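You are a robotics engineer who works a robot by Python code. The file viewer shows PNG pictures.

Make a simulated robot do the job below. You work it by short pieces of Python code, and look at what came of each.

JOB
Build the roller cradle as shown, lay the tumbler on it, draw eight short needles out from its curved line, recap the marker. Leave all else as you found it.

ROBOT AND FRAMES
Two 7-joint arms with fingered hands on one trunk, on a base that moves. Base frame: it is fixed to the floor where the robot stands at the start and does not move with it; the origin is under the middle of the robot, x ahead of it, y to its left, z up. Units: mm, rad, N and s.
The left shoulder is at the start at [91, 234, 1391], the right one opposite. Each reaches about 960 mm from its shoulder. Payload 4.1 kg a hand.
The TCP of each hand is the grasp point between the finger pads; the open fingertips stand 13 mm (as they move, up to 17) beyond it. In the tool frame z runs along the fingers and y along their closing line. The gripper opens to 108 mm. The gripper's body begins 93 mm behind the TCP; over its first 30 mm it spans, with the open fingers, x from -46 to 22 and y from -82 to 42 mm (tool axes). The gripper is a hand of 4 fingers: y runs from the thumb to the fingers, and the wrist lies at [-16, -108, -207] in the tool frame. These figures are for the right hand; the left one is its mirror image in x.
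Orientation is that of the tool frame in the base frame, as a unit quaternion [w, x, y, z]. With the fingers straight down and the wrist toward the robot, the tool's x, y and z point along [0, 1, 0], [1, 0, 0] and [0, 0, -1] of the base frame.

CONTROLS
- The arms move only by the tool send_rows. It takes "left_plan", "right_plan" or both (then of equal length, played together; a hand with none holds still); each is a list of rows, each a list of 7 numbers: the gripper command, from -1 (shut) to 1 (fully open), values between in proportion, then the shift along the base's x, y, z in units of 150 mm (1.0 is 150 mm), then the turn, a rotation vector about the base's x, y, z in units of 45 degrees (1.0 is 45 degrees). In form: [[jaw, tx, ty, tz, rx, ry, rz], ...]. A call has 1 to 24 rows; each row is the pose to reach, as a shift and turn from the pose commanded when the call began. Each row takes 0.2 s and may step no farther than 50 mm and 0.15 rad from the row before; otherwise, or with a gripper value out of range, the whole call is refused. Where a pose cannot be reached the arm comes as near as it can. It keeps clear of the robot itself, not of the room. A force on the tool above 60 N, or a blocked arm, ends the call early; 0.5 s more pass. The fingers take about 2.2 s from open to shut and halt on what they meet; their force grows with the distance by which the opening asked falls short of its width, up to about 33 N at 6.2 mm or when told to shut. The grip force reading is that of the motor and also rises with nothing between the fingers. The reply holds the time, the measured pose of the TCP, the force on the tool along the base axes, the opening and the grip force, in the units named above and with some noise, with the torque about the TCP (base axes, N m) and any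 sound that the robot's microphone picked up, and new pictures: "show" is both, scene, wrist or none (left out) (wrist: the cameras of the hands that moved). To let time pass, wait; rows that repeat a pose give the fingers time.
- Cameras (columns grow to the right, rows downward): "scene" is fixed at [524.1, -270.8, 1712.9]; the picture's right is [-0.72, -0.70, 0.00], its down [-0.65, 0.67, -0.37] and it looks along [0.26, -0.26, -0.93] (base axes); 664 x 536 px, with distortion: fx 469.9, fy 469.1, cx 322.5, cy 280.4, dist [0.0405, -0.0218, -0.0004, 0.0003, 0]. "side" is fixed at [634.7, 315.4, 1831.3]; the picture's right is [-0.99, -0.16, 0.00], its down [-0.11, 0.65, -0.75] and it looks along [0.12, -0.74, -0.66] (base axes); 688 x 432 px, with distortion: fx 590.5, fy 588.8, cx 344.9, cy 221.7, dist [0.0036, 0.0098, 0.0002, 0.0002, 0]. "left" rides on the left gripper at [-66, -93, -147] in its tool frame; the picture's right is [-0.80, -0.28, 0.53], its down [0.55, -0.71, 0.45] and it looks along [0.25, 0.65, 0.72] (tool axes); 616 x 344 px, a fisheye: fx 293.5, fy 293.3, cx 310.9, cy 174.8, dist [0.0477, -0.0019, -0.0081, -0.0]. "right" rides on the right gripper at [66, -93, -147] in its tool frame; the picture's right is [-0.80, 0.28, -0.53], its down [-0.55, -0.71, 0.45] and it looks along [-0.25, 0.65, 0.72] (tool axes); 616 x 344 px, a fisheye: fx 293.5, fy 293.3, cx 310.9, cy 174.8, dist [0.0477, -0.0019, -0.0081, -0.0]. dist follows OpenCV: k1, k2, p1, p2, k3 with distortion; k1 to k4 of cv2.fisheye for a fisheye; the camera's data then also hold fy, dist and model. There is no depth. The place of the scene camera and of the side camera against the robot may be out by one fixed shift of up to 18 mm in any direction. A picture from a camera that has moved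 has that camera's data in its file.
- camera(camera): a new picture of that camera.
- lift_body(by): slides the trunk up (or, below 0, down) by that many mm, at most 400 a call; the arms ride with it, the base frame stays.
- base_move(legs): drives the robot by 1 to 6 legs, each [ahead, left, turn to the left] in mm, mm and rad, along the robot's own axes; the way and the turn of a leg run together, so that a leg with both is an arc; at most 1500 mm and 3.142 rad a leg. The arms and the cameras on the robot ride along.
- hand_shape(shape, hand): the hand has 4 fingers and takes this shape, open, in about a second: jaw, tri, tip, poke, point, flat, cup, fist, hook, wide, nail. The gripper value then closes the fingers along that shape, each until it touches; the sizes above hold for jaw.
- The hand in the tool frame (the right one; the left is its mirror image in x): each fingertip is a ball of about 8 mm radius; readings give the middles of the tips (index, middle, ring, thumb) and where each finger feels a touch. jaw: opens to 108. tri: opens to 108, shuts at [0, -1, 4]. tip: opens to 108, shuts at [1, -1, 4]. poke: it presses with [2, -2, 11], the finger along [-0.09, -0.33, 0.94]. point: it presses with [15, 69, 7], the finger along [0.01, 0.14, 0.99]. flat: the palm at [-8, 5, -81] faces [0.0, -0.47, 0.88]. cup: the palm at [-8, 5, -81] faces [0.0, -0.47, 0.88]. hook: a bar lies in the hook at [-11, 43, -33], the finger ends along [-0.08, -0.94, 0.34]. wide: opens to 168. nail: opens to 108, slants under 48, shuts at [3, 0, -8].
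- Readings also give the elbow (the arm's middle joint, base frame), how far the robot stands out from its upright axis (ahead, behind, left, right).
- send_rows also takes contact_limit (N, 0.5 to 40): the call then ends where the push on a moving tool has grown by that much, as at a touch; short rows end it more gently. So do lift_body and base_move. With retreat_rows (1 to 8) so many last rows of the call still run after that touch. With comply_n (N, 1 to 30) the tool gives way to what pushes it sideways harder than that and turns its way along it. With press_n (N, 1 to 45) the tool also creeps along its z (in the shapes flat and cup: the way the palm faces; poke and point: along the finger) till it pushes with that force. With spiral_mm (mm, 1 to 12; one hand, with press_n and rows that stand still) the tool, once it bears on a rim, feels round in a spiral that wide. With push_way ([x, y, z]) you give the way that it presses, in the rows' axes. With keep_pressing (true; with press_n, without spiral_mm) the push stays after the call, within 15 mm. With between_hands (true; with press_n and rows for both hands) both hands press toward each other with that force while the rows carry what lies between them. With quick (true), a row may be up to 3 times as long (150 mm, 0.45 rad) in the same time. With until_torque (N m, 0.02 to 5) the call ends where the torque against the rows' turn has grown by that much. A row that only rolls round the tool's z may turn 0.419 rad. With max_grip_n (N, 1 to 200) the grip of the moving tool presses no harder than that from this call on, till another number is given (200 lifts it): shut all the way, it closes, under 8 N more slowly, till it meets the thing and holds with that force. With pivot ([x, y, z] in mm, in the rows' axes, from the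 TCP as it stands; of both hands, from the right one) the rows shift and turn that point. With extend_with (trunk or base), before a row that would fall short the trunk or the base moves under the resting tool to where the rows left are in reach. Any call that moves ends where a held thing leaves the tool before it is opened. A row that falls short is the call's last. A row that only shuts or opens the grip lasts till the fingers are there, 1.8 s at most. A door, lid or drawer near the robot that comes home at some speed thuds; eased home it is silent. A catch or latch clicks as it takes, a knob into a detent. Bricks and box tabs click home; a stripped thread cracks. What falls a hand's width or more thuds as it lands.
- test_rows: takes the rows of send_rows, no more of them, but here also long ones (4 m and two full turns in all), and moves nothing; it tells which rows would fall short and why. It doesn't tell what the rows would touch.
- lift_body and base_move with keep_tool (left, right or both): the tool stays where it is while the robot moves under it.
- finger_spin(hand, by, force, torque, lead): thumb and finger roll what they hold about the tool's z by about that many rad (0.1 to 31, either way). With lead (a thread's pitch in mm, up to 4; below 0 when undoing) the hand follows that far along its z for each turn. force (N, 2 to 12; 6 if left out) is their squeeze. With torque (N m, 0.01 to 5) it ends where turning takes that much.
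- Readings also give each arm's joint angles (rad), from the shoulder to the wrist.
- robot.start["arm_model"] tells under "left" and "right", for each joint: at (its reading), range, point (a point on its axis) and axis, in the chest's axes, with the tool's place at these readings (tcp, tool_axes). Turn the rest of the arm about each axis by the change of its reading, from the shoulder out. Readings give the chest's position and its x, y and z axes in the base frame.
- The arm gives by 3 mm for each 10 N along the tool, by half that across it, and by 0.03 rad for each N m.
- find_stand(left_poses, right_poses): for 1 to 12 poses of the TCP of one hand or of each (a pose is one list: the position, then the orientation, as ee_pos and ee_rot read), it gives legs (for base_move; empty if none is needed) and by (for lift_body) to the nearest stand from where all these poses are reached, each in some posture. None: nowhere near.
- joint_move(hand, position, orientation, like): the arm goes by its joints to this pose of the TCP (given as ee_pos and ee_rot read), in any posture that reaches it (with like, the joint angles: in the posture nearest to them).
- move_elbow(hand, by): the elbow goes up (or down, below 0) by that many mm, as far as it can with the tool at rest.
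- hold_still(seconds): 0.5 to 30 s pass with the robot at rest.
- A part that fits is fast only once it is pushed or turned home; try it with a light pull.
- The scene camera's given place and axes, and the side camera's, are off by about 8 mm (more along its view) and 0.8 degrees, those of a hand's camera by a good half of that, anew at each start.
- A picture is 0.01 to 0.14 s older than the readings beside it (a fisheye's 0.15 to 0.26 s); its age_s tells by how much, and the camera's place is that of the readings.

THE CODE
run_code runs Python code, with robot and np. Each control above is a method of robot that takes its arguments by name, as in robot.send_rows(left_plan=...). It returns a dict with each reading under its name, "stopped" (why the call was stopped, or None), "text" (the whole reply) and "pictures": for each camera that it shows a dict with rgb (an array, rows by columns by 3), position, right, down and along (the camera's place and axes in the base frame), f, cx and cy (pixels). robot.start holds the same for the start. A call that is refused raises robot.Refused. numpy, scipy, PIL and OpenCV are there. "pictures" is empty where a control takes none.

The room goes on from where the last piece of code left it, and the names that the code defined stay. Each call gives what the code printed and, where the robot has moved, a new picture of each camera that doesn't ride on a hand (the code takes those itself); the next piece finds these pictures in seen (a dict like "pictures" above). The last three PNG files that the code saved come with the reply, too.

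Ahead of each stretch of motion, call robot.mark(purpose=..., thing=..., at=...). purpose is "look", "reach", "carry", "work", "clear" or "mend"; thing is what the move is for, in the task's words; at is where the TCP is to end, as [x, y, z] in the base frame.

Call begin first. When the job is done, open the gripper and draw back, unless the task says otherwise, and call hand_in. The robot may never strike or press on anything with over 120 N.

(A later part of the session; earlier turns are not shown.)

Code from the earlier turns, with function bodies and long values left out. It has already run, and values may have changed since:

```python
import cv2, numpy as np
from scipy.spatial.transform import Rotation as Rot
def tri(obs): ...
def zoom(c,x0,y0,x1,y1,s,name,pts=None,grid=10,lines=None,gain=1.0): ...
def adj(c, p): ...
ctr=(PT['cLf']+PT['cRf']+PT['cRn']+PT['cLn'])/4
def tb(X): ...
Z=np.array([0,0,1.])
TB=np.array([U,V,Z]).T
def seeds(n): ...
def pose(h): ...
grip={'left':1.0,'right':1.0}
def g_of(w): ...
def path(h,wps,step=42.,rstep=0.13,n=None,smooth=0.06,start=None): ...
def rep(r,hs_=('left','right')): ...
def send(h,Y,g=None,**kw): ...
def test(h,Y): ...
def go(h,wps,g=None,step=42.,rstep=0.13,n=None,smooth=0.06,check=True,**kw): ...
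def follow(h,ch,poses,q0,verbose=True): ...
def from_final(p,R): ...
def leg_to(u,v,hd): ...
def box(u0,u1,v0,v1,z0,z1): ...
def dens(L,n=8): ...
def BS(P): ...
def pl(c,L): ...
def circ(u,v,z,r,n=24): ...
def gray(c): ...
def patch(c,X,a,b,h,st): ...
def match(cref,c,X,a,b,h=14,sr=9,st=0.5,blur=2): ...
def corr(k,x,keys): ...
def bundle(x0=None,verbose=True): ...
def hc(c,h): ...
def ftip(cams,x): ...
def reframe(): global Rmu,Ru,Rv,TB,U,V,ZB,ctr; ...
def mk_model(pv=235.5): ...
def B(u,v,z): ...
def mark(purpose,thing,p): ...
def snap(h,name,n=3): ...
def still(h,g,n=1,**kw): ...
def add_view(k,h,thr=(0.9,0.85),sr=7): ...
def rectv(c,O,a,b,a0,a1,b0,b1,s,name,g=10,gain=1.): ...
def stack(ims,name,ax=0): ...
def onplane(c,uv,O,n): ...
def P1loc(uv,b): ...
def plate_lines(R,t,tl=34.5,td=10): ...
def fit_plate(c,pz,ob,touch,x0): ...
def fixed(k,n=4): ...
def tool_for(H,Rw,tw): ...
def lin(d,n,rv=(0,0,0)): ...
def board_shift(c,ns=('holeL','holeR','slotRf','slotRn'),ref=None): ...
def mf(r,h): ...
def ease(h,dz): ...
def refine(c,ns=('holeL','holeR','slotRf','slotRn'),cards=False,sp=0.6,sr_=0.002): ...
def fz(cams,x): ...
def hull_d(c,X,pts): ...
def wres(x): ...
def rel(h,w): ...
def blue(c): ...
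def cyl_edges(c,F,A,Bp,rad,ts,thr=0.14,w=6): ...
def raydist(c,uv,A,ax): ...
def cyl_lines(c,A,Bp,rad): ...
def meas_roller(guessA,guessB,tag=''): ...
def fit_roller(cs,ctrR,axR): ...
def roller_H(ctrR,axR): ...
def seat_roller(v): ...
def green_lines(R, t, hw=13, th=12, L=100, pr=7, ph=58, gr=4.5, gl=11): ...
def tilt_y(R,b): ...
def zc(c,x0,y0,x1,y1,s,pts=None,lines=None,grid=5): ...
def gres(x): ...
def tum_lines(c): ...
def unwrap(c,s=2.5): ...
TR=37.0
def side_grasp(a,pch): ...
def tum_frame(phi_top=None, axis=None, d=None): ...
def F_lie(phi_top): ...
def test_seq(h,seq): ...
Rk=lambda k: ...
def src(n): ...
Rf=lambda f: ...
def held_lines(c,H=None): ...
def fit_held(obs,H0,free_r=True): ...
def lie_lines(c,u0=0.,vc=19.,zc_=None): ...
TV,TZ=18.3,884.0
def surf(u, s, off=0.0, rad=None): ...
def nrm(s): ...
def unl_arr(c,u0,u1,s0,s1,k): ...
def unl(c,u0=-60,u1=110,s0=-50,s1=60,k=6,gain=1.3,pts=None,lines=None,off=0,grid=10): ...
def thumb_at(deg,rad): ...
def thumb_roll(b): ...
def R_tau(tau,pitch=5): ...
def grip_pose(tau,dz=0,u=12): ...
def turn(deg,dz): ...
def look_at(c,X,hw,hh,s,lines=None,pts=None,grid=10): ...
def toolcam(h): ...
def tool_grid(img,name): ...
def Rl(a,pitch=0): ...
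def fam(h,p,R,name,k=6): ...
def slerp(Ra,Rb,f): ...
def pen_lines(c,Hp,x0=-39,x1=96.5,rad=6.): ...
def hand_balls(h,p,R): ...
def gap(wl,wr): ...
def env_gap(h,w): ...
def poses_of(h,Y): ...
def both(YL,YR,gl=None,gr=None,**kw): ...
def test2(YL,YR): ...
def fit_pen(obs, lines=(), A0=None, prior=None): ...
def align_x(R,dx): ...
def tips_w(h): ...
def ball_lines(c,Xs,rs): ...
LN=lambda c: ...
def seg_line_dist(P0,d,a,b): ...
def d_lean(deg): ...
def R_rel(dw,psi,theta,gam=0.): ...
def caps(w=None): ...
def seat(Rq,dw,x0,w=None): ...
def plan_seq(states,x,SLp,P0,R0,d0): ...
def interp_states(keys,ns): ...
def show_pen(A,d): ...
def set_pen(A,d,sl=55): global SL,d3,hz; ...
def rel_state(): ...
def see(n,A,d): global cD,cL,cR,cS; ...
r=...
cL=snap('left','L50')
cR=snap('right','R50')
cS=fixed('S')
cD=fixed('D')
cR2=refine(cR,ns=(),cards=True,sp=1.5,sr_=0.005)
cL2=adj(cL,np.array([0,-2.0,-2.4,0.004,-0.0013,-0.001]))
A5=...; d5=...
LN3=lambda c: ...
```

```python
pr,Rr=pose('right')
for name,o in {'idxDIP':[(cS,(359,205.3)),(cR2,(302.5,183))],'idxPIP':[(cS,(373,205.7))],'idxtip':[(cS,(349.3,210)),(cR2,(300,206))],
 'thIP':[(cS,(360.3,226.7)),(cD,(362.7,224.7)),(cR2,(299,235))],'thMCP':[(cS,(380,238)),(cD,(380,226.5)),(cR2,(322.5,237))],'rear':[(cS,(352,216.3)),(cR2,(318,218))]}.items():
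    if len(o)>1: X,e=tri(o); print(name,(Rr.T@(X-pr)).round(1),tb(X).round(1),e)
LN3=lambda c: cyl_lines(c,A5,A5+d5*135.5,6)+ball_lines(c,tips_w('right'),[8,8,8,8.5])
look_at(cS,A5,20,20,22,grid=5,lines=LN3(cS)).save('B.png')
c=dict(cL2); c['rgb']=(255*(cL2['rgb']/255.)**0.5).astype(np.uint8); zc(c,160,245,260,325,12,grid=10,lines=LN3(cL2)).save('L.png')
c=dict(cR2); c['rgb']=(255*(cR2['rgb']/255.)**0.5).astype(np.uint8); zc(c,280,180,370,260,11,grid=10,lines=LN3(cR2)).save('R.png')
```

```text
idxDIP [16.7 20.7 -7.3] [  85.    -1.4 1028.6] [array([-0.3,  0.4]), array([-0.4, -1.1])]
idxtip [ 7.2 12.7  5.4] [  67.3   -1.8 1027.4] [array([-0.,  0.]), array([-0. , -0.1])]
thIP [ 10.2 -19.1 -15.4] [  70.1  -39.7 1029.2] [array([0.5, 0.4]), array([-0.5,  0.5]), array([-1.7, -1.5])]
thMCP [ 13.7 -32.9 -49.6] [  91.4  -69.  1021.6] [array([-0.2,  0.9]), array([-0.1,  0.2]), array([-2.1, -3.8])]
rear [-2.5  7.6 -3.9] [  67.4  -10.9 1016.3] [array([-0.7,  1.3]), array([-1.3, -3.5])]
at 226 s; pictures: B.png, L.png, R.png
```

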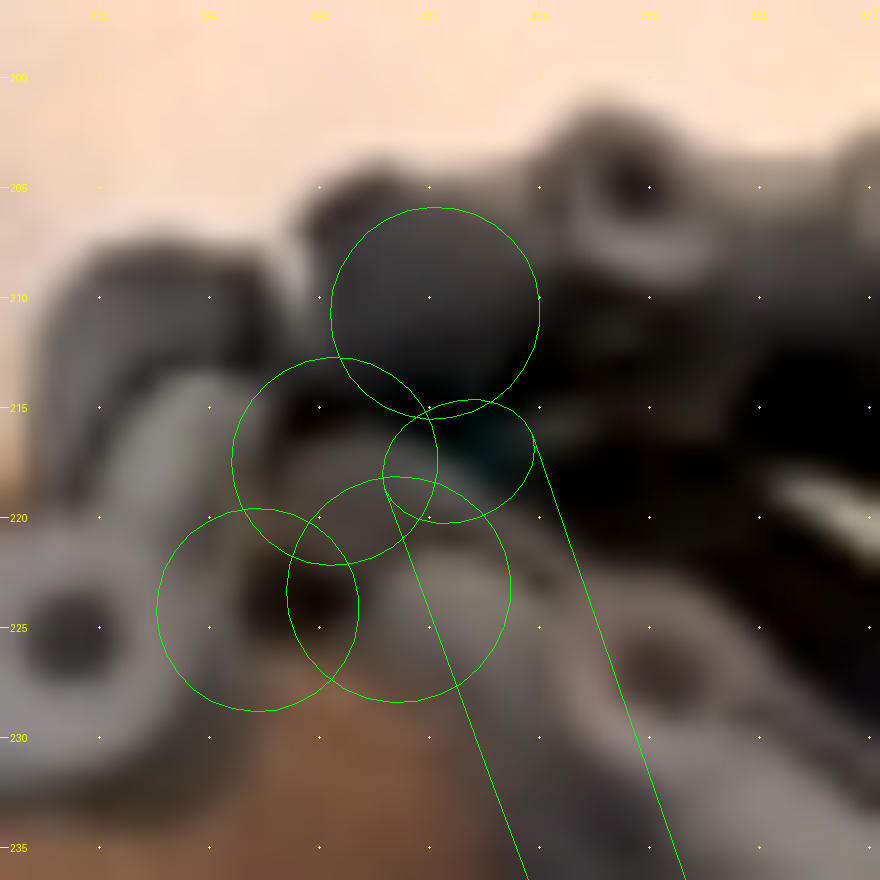

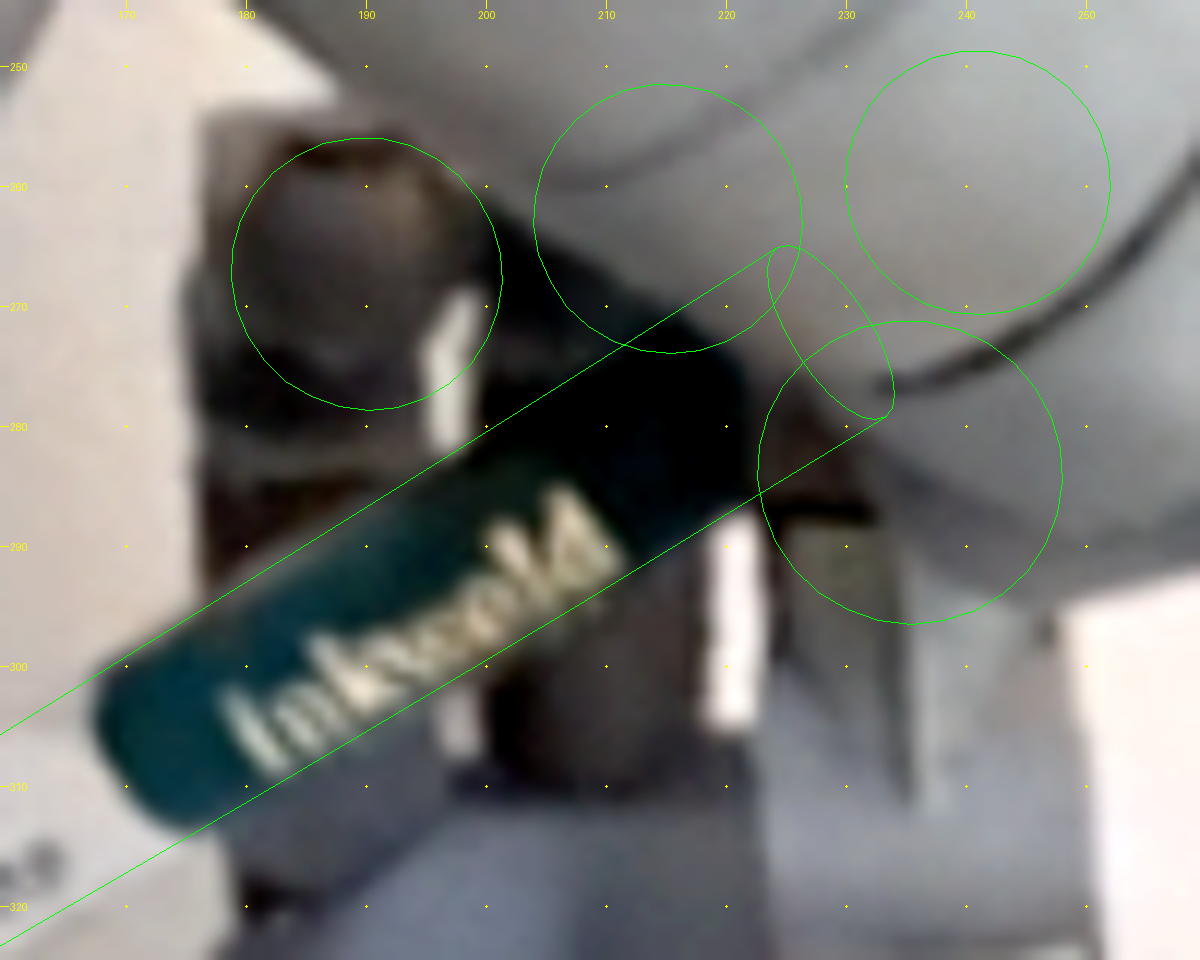

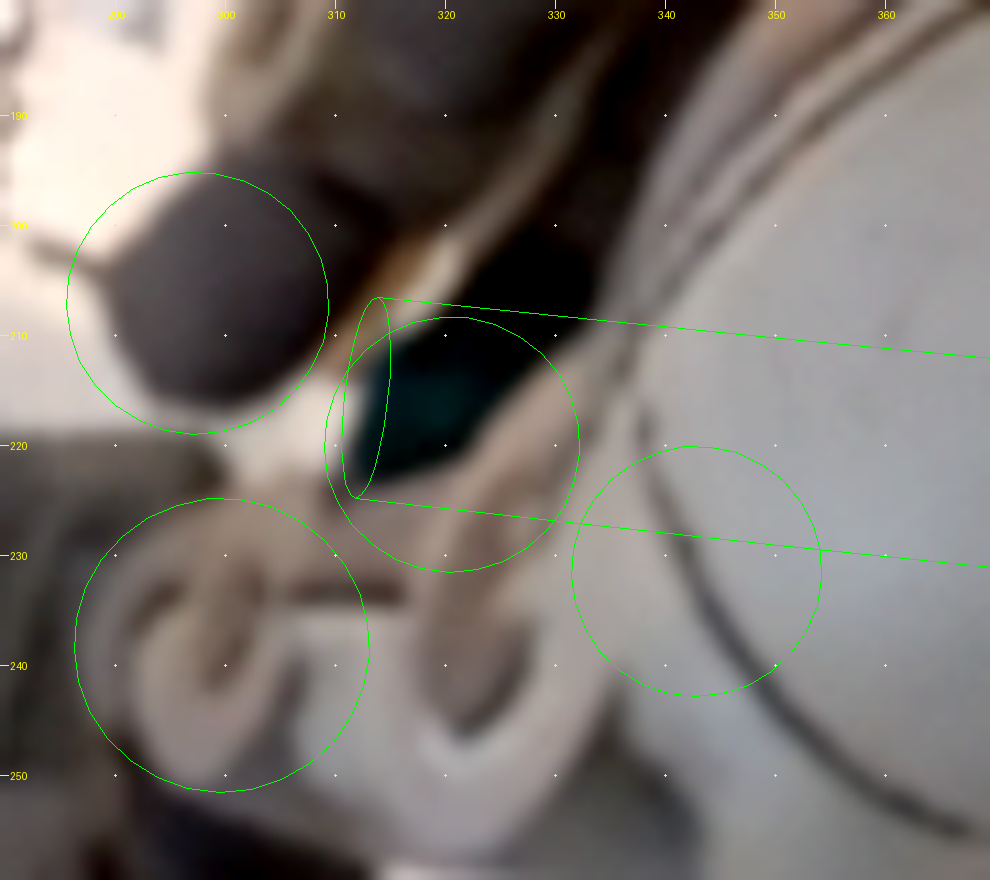

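```python
def cap_pts(L):
    P=[];Rr_=[]
    for a,b,ra,rb in L:
        for t in np.linspace(0,1,5): P.append(np.array(a)*(1-t)+np.array(b)*t); Rr_.append(ra*(1-t)+rb*t)
    return np.array(P,float),np.array(Rr_)
def nail_model(w,m=1):
    y=w/2+8
    P,r_=cap_pts([((-1,y,-7.5),(-5,y+14,-15.5),8.5,8),((-5,y+14,-15.5),(-8,48,-40),8,10),((-8,48,-40),(-9,32,-77),10,11),
     ((10,32,-75),(10,33,-28),11,10.5),((10,33,-28),(10,6,-33.5),10.5,9),((10,6,-33.5),(9,-4.5,-51),9,8),
     ((28,32,-79),(28,32,-35),11,10.5),((28,32,-35),(27,6,-40),10.5,9),((27,6,-40),(27,-7,-59),9,8),
     ((0,-y,-9),(1,-y-22,-18.5),8.5,10),((1,-y-22,-18.5),(3,-42,-50),10,13),((3,-42,-50),(0,-25,-95),14,25),
     ((-3,15,-92),(28,15,-92),22,23),((12,-25,-120),(14,-70,-165),39,42),((14,-70,-165),(16,-108,-207),42,55),((-66,-95,-148),(-30,-90,-150),25,18)])
    P[:,0]*=m; return P,r_
def jaw_model(w,m=1):   # right hand for m=1
    y=w/2+8; L=[]
    for x,dz,dy in ((9,0,0),(-10,0,5),(-28,-4,0)):
        pip=(x,24+0.45*y+dy,-35+dz); L+=[((x,y,4+dz),(x,y+10,-8+dz),8,8),((x,y+10,-8+dz),pip,8,10),(pip,(x,32,-77+dz),10,11)]
    L+=[((0,-y,3),(1,-y-10,-15),8.5,10),((1,-y-10,-15),(2,-30-0.4*y,-49),10,13),((2,-30-0.4*y,-49),(0,-25,-95),14,25),((3,15,-92),(-28,15,-92),22,23),((-12,-25,-120),(-14,-70,-165),39,42),((-14,-70,-165),(-16,-108,-207),42,55),((66,-95,-148),(30,-90,-150),25,18)]
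    P,r_=cap_pts(L); P[:,0]*=m; return P,r_
def TBp(X): return (X-[ctr[0],ctr[1],0])@TB
def env_d(W,r_):
    T=TBp(W); du=np.clip(np.abs(T[:,0])-102,0,None); dt=np.hypot(du,np.clip(np.hypot(T[:,1]-TV,T[:,2]-TZ)-TR,0,None))-r_
    box=lambda lo,hi: np.linalg.norm(np.maximum(np.maximum(np.array(lo)-T,T-np.array(hi)),0),axis=1)-r_
    return dt.min(),box((-100,-77,875),(100,-45,888)).min(),box((-900,-113,760),(288,450,802)).min(),(307-T[:,0]-r_).min()
def hh_d(Wa,ra,Wb,rb): return (np.linalg.norm(Wa[:,None]-Wb[None],axis=2)-ra[:,None]-rb[None]).min()
print(TBp(B(10,20,30)[None]))
PRm,rR=jaw_model(5.6); WR=pr+Rr@np.array([-1.7,2.7,1])+PRm@Rr.T
PLm,rL=nail_model(26); res=[]
for a in range(70,131,10):
  for pt in range(-10,41,5):
    for ro in (-15,-5,5,15,25):
      R=Rl(a,pt)@Rot.from_rotvec([0,0,np.radians(ro)]).as_matrix(); yaw=np.degrees(np.arcsin((R.T@d5)[1]))
      for s in range(55,106,5):
        P=A5+d5*s-R@np.array([-1,0.5,-7.3]); W=P+PLm@R.T; e=env_d(W,rL); g=hh_d(W,rL,WR,rR)
        res.append((min(e[0],e[1],g),a,pt,ro,s,round(e[0],1),round(e[1],1),round(g,1),round(yaw),round(np.degrees(np.arctan2((R.T@d5)[2],(R.T@d5)[0])))))
res.sort(reverse=True)
for lim in (10,20,30,45):
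    print('yaw<',lim)
    for q in [q for q in res if abs(q[8])<=lim][:6]: print('  ',np.round(q,1).tolist())
```

```text
[[10. 20. 30.]]
yaw< 10
   [10.3, 80.0, 25.0, -15.0, 70.0, 10.9, 41.3, 10.3, -5.0, 31.0]
   [10.1, 90.0, 30.0, -15.0, 70.0, 10.1, 47.4, 10.4, -4.0, 39.0]
   [9.3, 80.0, 30.0, -15.0, 70.0, 14.0, 44.4, 9.3, -5.0, 36.0]
   [8.8, 80.0, 20.0, -15.0, 65.0, 11.0, 43.0, 8.8, -4.0, 26.0]
   [8.7, 90.0, 35.0, -15.0, 75.0, 9.9, 46.0, 8.7, -5.0, 44.0]
   [8.3, 80.0, 35.0, -15.0, 70.0, 17.3, 47.7, 8.3, -6.0, 40.0]
yaw< 20
   [10.3, 80.0, 25.0, -15.0, 70.0, 10.9, 41.3, 10.3, -5.0, 31.0]
   [10.1, 90.0, 30.0, -15.0, 70.0, 10.1, 47.4, 10.4, -4.0, 39.0]
   [9.3, 80.0, 30.0, -15.0, 70.0, 14.0, 44.4, 9.3, -5.0, 36.0]
   [8.9, 80.0, 30.0, -5.0, 75.0, 10.7, 43.0, 8.9, -14.0, 37.0]
   [8.8, 80.0, 20.0, -15.0, 65.0, 11.0, 43.0, 8.8, -4.0, 26.0]
   [8.7, 90.0, 35.0, -15.0, 75.0, 9.9, 46.0, 8.7, -5.0, 44.0]
yaw< 30
   [10.3, 80.0, 25.0, -15.0, 70.0, 10.9, 41.3, 10.3, -5.0, 31.0]
   [10.1, 90.0, 30.0, -15.0, 70.0, 10.1, 47.4, 10.4, -4.0, 39.0]
   [10.0, 70.0, 20.0, 5.0, 75.0, 10.2, 36.7, 10.0, -23.0, 25.0]
   [9.9, 70.0, 25.0, 5.0, 80.0, 9.9, 35.4, 10.6, -23.0, 30.0]
   [9.6, 70.0, 30.0, 5.0, 85.0, 9.6, 34.1, 10.3, -23.0, 35.0]
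   [9.5, 70.0, 35.0, 5.0, 90.0, 9.5, 32.9, 10.3, -22.0, 41.0]
yaw< 45
   [10.3, 80.0, 25.0, -15.0, 70.0, 10.9, 41.3, 10.3, -5.0, 31.0]
   [10.1, 90.0, 30.0, -15.0, 70.0, 10.1, 47.4, 10.4, -4.0, 39.0]
   [10.0, 70.0, 20.0, 5.0, 75.0, 10.2, 36.7, 10.0, -23.0, 25.0]
   [9.9, 70.0, 25.0, 5.0, 80.0, 9.9, 35.4, 10.6, -23.0, 30.0]
   [9.6, 70.0, 30.0, 5.0, 85.0, 9.6, 34.1, 10.3, -23.0, 35.0]
   [9.5, 70.0, 35.0, 5.0, 90.0, 9.5, 32.9, 10.3, -22.0, 41.0]
at 226 s; pictures: none, as the robot has not moved
```

```python
def Rl3(a,pt,ro): return Rl(a,pt)@Rot.from_rotvec([0,0,np.radians(ro)]).as_matrix()
p,R=pose('left'); opts={}
for a,pt,ro,s in [(80,25,-15,70),(85,27,-12,70),(90,30,-12,70),(85,30,-5,73)]:
    Rq=Rl3(a,pt,ro); Pq=A5+d5*s-Rq@np.array([-1,0.5,-7.3]); hz_=Rq[:,2]-Z*(Rq[:,2]@Z); hz_/=np.linalg.norm(hz_)
    wps=[(p+TB@np.array([-35,0,-5]),slerp(R,Rq,.15)),(Pq-hz_*75+Z*55,slerp(R,Rq,.75)),(Pq-hz_*45+Z*14,Rq),(Pq-hz_*22+Z*3,Rq)]
    Y=path('left',wps,n=18,smooth=0.04); opts[a,pt,ro]=(Y,Pq,Rq,hz_)
    cl=[]
    PLm,rL=nail_model(32); pen=np.array([A5+d5*t for t in np.linspace(0,135,28)])
    for w in poses_of('left',Y)+[(Pq-hz_*10,Rq),(Pq,Rq)]:
        W=w[0]+PLm@w[1].T; cl.append((min(env_d(W,rL)[:2]),hh_d(W,rL,WR,rR),hh_d(W,rL,pen,np.full(28,6.))))
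    print(a,pt,ro,tb(Pq).round(),np.array(cl).min(0).round(1),np.array(cl)[-3:].round().tolist()); test('left',np.vstack([Y,rel('left',(Pq,Rq))]))
```

```text
80 25 -15 [ 85. -31. 949.] [10.9  8.6  9. ] [[16.0, 23.0, 18.0], [12.0, 16.0, 12.0], [11.0, 9.0, 9.0]]
test: every row is in reach
85 27 -12 [ 85. -31. 949.] [10.  10.9  8.9] [[14.0, 21.0, 18.0], [10.0, 16.0, 12.0], [10.0, 11.0, 9.0]]
test: every row is in reach
90 30 -12 [ 85. -32. 948.] [10.2  9.   8.9] [[13.0, 19.0, 18.0], [10.0, 15.0, 12.0], [10.0, 9.0, 9.0]]
test: every row is in reach
85 30 -5 [ 86. -32. 945.] [10.4  6.7  8.5] [[14.0, 17.0, 16.0], [11.0, 13.0, 11.0], [10.0, 7.0, 9.0]]
test: every row is in reach
at 226 s; pictures: scene, side
```

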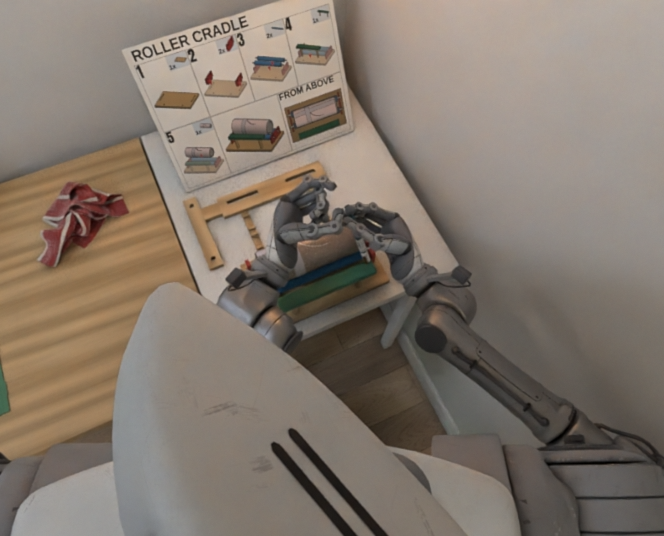

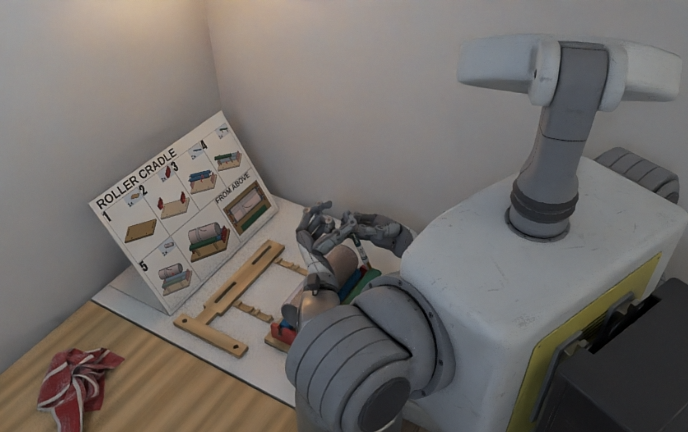

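```python
Y,Pq,Rq,hz_=opts[85,27,-12]
wps=[(p+TB@np.array([-35,0,-5]),slerp(R,Rq,.15)),(Pq-hz_*75+Z*55,slerp(R,Rq,.75)),(Pq-hz_*45+Z*14,Rq),(Pq-hz_*22+Z*3,Rq)]
Y=path('left',wps,n=20,smooth=0.04)
mark('mend','marker',Pq)
r=send('left',Y,g=g_of(34)); rep(r,('right',)); print(r.get('heard'),r['left_fingertips'])
cL=snap('left','L51'); cR=snap('right','R51'); cS=fixed('S'); cD=fixed('D')
LN3=lambda c: cyl_lines(c,A5,A5+d5*135.5,6)+ball_lines(c,tips_w('left')[[0,3]],[8,8.5])
stack([look_at(cS,B(70,-30,950),45,45,9,grid=10,lines=LN3(cS)),look_at(cD,B(70,-30,950),45,45,9,grid=10,lines=LN3(cD))],'B.png',1)
zc(cL,200,130,440,344,5,grid=10,lines=LN3(cL)).save('L.png')
```

```text
t 230.6 stopped: None
  left tcp [ 62.3 -35.3 949.9] y [-0.181  0.965 -0.188] z [ 0.889  0.078 -0.451] F [ 0.3 -0.1  0.7] M [ 0.03 -0.03  0.01] w 34.3 gf 0.0 el [-406. -262.  924.] q [0.02, 0.07, -0.97, 1.98, -0.6, -1.06, 2.15]
   ["left joints allow a turn about the tool's z of: [4.887, -0.349]", 'stops so far: 1']
t 230.6 stopped: None
  right tcp [  61.8  -15.6 1022. ] y [ 0.451  0.86  -0.24 ] z [-0.757  0.511  0.408] F [ 1.  -0.1  0.1] M [0.02 0.01 0.  ] w 5.6 gf 0.0 el [ 237. -546.  995.] q [-0.02, 0.67, -0.68, 2.11, 1.1, 0.15, 1.41]
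   ["left joints allow a turn about the tool's z of: [4.887, -0.349]", 'stops so far: 1']
None [[-0.8, 24.7, -7.9], [9.0, -4.5, -50.8], [26.8, -6.9, -58.9], [0.8, -25.9, -9.2]]
at 231 s; pictures: scene, side, B.png, L.png
```

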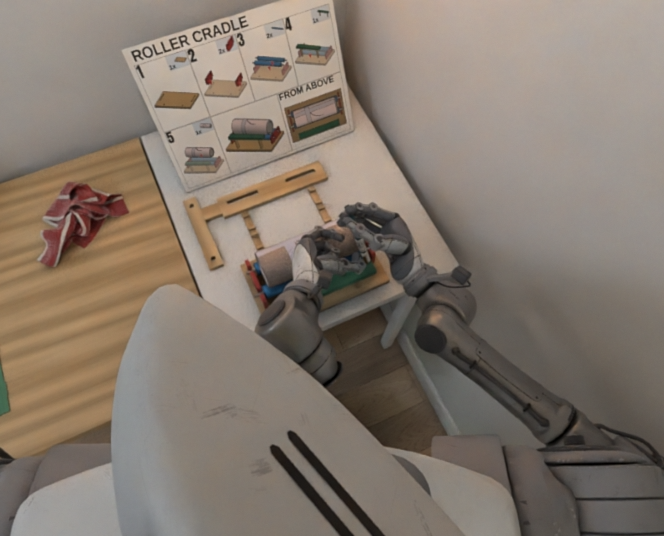

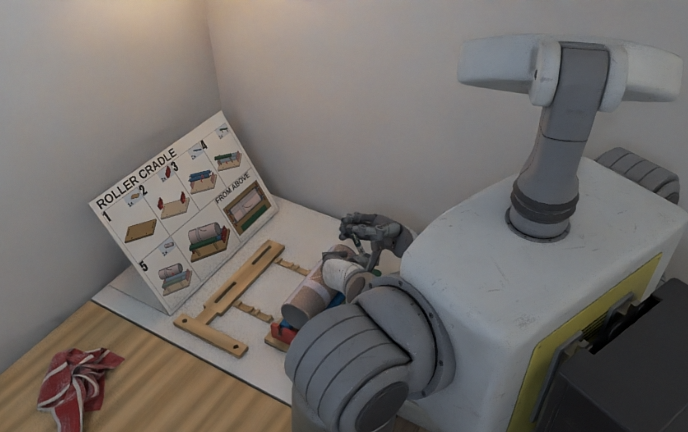

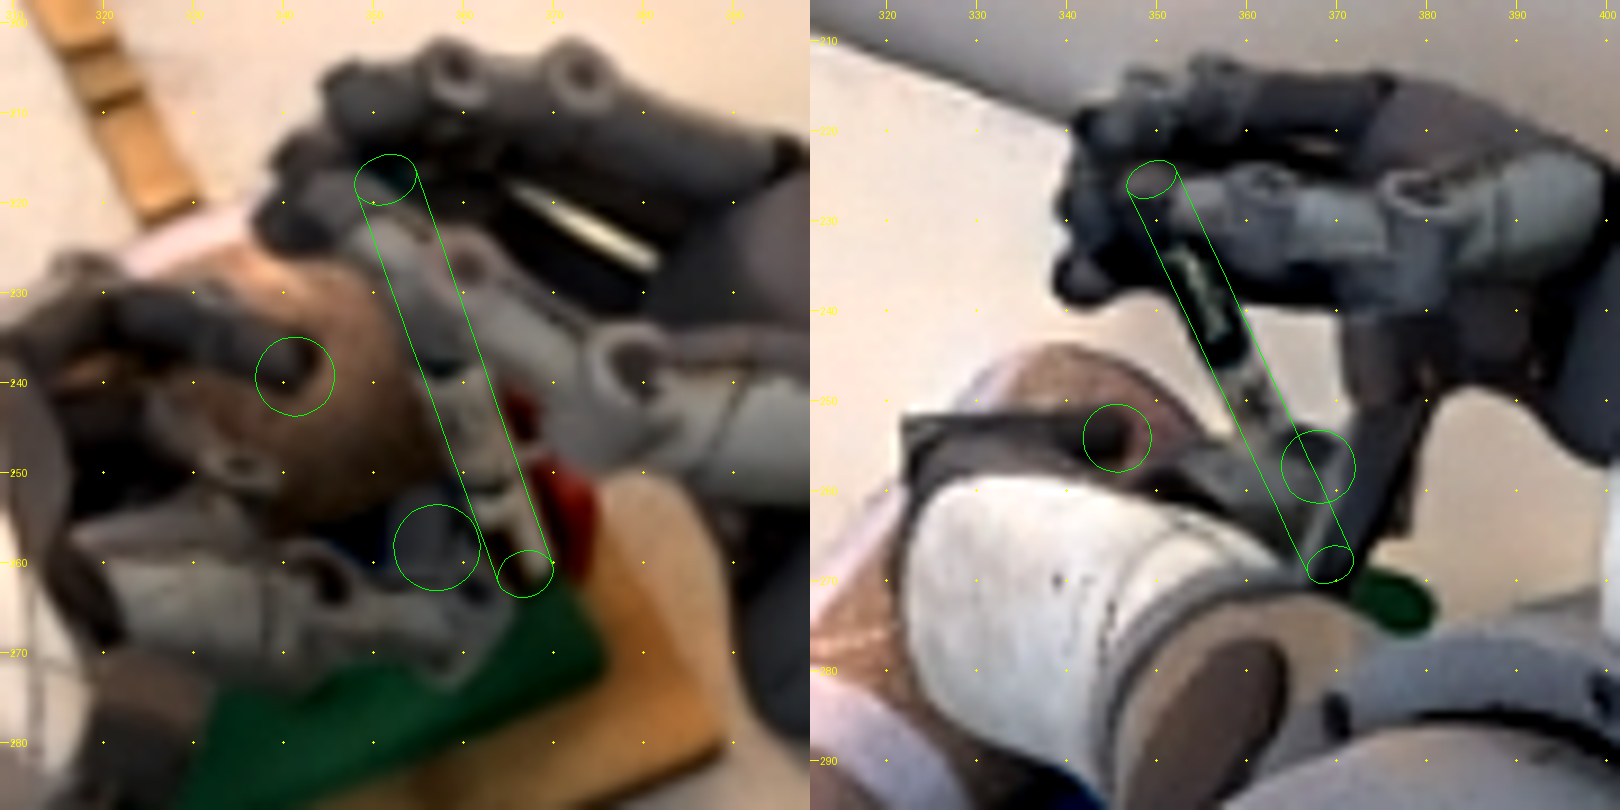

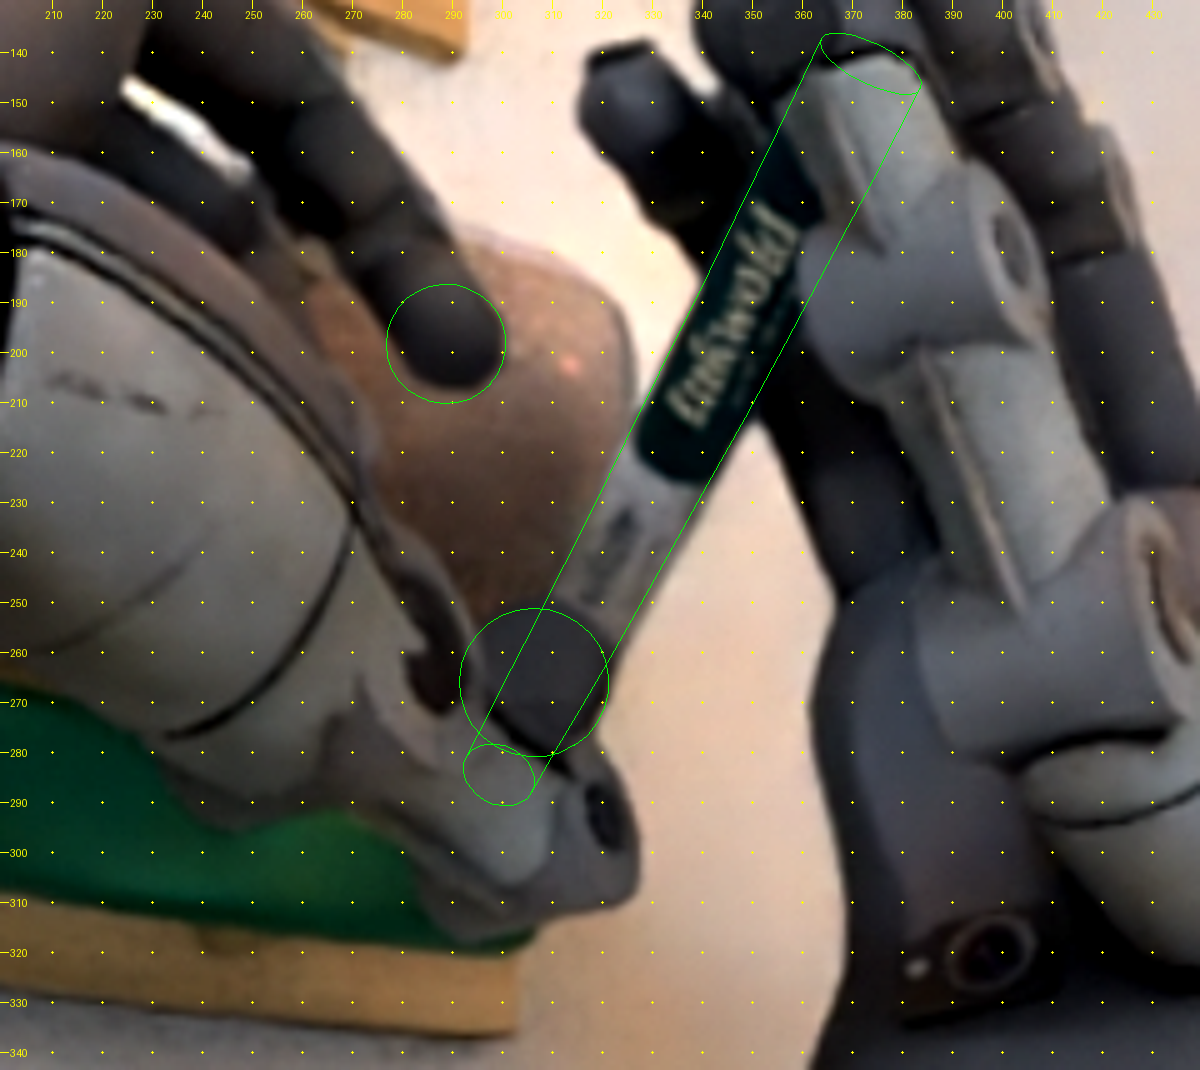

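```python
p,R=pose('left')
Y=path('left',[(Pq,Rq)],n=5)
r=send('left',Y,g=g_of(26)); print(r.get('heard'),r['left_fingertips'],r.get('right_touch'))
cL=snap('left','L52'); cS=fixed('S'); cD=fixed('D')
stack([look_at(cS,B(80,-30,950),30,30,13,grid=10,lines=LN3(cS)),look_at(cD,B(80,-30,950),30,30,13,grid=10,lines=LN3(cD))],'B.png',1)
zc(cL,230,130,400,320,6,grid=10,lines=LN3(cL)).save('L.png')
p,R=pose('left'); print([(R.T@(A5+d5*s-p)).round(1) for s in (65,70,75)])
```

```text
t 232.0 stopped: None
  left tcp [ 86.6 -29.7 948.1] y [-0.175  0.967 -0.183] z [ 0.887  0.074 -0.456] F [-0.5  0.2  0.6] M [ 0.01 -0.02  0.  ] w 25.5 gf 0.0 el [-396. -218.  933.] q [0.14, 0.11, -1.04, 1.92, -0.59, -1.12, 2.27]
   ["left joints allow a turn about the tool's z of: [4.887, -0.524]", 'stops so far: 1']
None [[-2.0, 20.9, -7.0], [9.0, -4.5, -50.8], [26.4, -7.4, -60.5], [-0.1, -21.7, -8.8]] None
[array([ -4.5,  -0.3, -11.6]), array([-0.4, -0.9, -8.8]), array([ 3.7, -1.5, -6. ])]
at 232 s; pictures: scene, side, B.png, L.png
```

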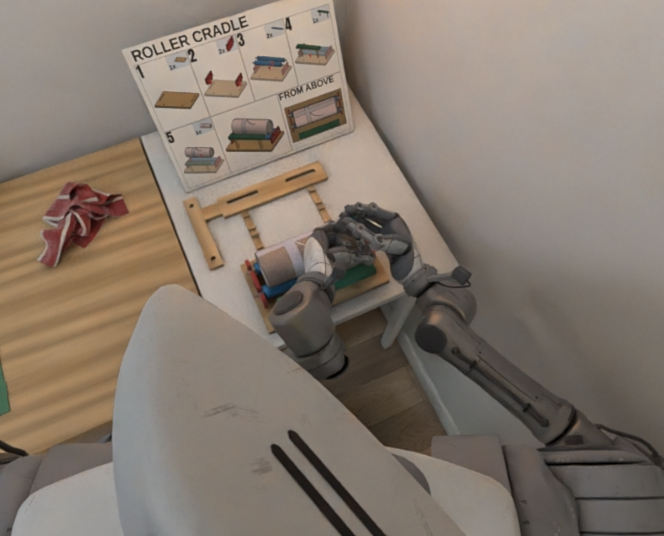

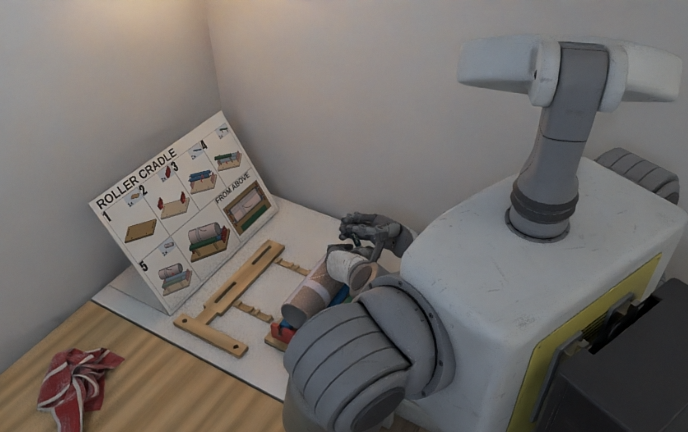

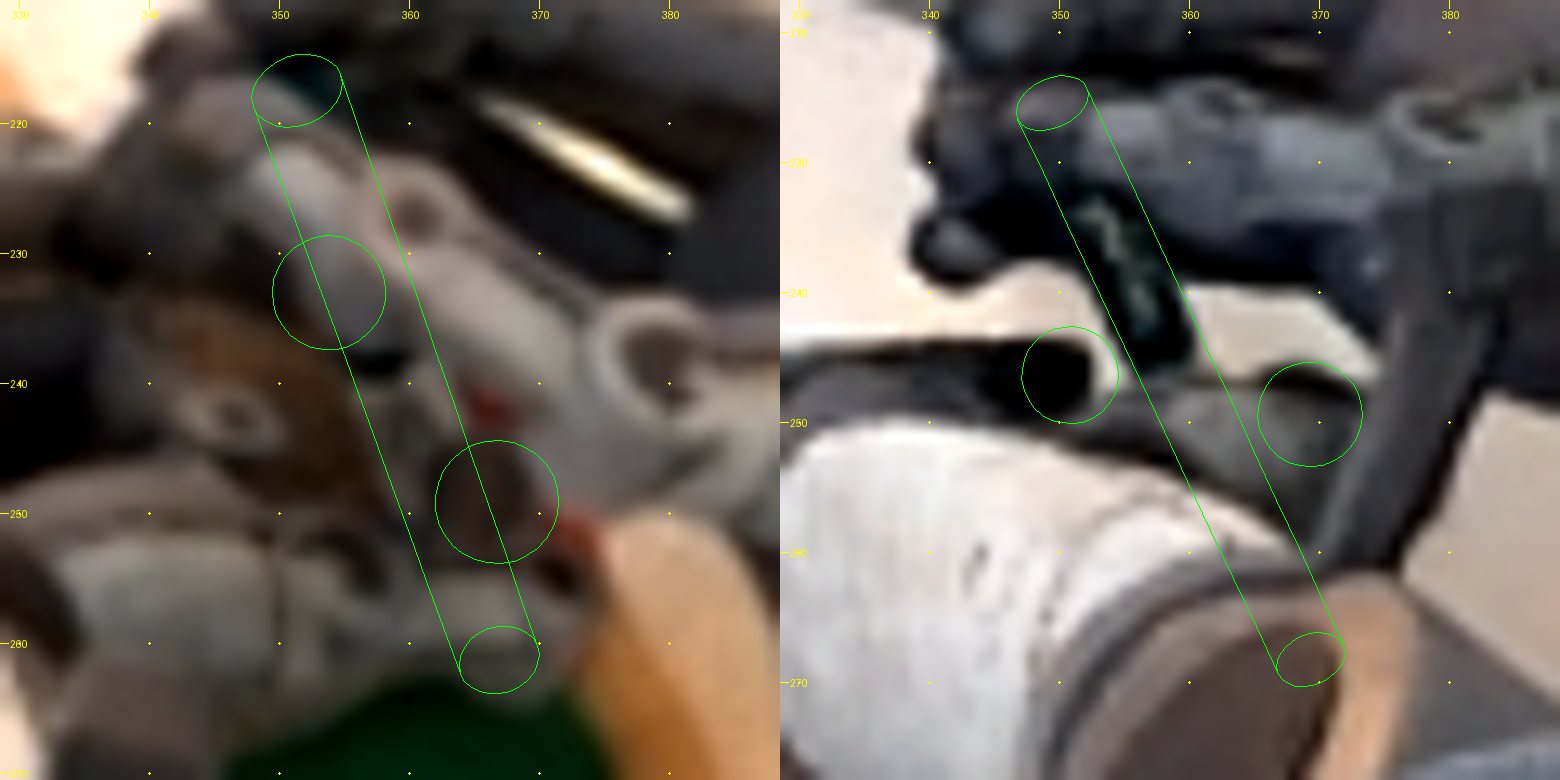

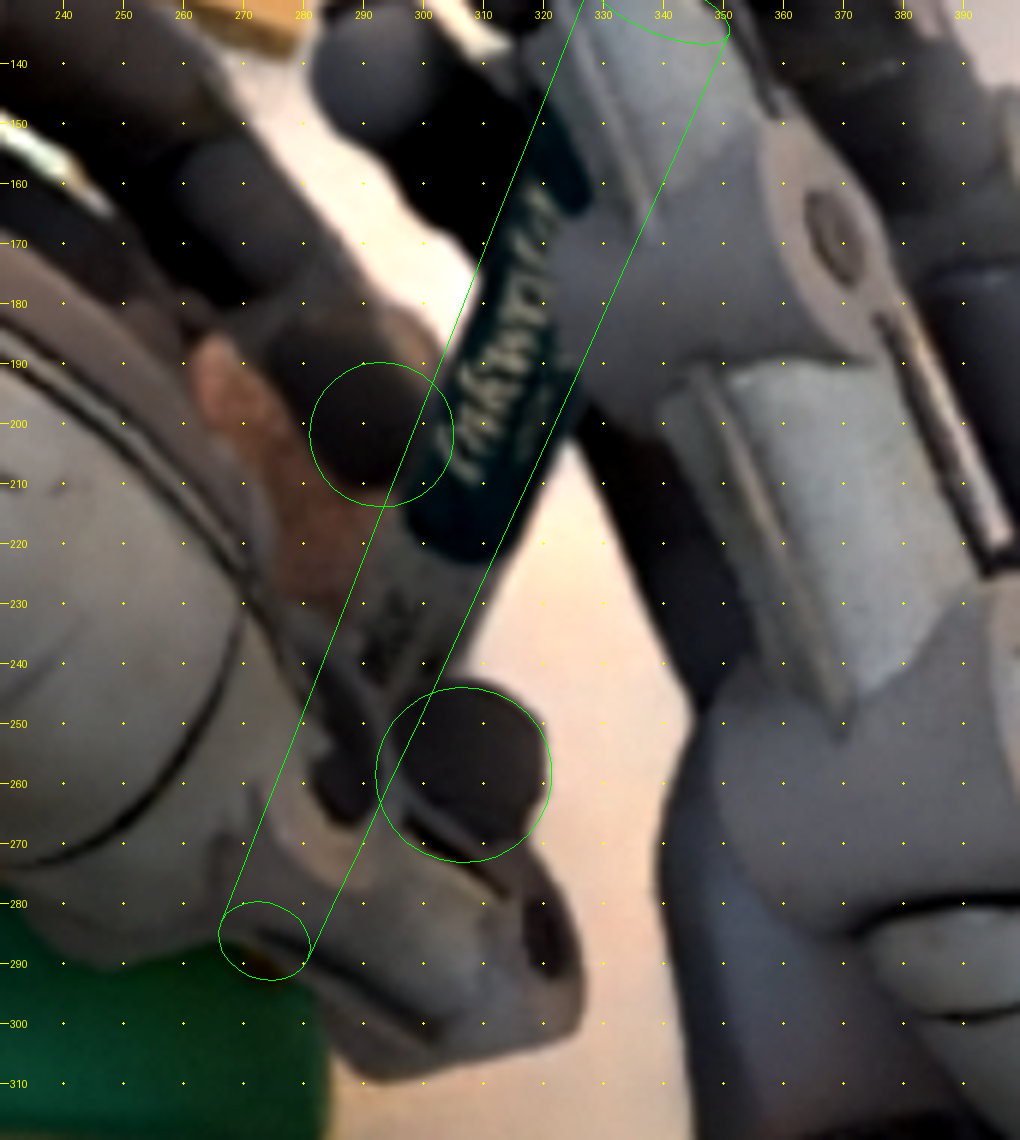

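```python
import inspect
print(pose('left'), pose('right'))
print(grip)
```

```text
(array([ 750. , -592.8,  948.1]), array([[-0.07435753,  0.96639196, -0.24608439],
       [ 0.48559113, -0.18044776, -0.85535949],
       [-0.87101792, -0.18309882, -0.45585372]])) (array([ 771.8, -574.7, 1022.2]), array([[-0.17022954,  0.6429113 ,  0.74678441],
       [-0.44130716, -0.72733784,  0.52557364],
       [ 0.8810618 , -0.24009315,  0.40753575]]))
{'left': -0.5185185185185186, 'right': -0.9074074074074074}
at 232 s; pictures: none, as the robot has not moved
```

```python
mark('mend','marker',pose('left')[0])
r=still('left',-1,1,max_grip_n=5)
print(r['text'])
see(53,A5,d5)
```

```text
t 233.5 stopped: None
  left tcp [ 86.5 -29.5 948.1] y [-0.175  0.967 -0.183] z [ 0.887  0.074 -0.456] F [ 0.3 -0.6 -0.3] M [-0.02 -0.04  0.  ] w 7.0 gf 5.2 el [-396. -218.  933.] q [0.14, 0.11, -1.04, 1.92, -0.59, -1.12, 2.27]
   ['left_mean force: [0.0, 0.03, 0.0]', 'left_touch: [[-2.3, 9.2, -7.5], -, -, [-1.0, -4.7, -7.6]]', 'right_mean force: [-0.01, -0.04, -0.13]', "left joints allow a turn about the tool's z of: [4.887, -0.524]", 'stops so far: 1']
t: 233.5
left_ee_pos: [750.2, -592.7, 948.1]
left_ee_rot: [0.269, 0.625, 0.581, -0.447]
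left_force: [-0.7, -0.1, -0.3]
left_mean force: [0.0, 0.03, 0.0]
left_moment: [-0.03, 0.03, 0.0]
left_width: 7.0
left_gripper_force: 5.2
left_shape: nail
left_fingertips: [[-1.9, 14.8, -7.1], [9.4, -4.1, -57.2], [26.9, -7.1, -64.7], [-2.0, -10.7, -8.9]]
left_touch: [[-2.3, 9.2, -7.5], -, -, [-1.0, -4.7, -7.6]]
left_joint angles: [0.145, 0.106, -1.042, 1.925, -0.588, -1.121, 2.274]
left_elbow: [745.4, -74.3, 932.8]
right_ee_pos: [772.0, -574.8, 1022.0]
right_ee_rot: [-0.357, 0.536, 0.094, 0.759]
right_force: [0.8, 0.6, 0.0]
right_mean force: [-0.01, -0.04, -0.13]
right_moment: [-0.01, 0.04, -0.03]
right_width: 5.6
right_gripper_force: 0.1
right_shape: jaw
right_fingertips: [[8.9, 10.0, 4.4], [-9.8, 10.6, 3.1], [-27.8, 10.7, 0.4], [0.4, -10.7, 2.4]]
right_joint angles: [-0.016, 0.667, -0.682, 2.114, 1.101, 0.145, 1.407]
right_elbow: [211.5, -549.8, 996.9]
left joints allow a turn about the tool's z of: [4.887, -0.524]
trunk travel left (down, up): [-815.0, 125.0]
robot x, y, heading: [470.5, -157.6, -0.772]
stands out: [554.0, 289.0, 326.0, 543.0]
chest position: [471.9, -160.9, 1308.3]
chest axes: [[0.7177, -0.6964, -0.0021], [0.6964, 0.7177, 0.0011], [0.0007, -0.0023, 1.0]]
stops so far: 1
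at 233 s; pictures: scene, side, B.png, R.png, L.png
```

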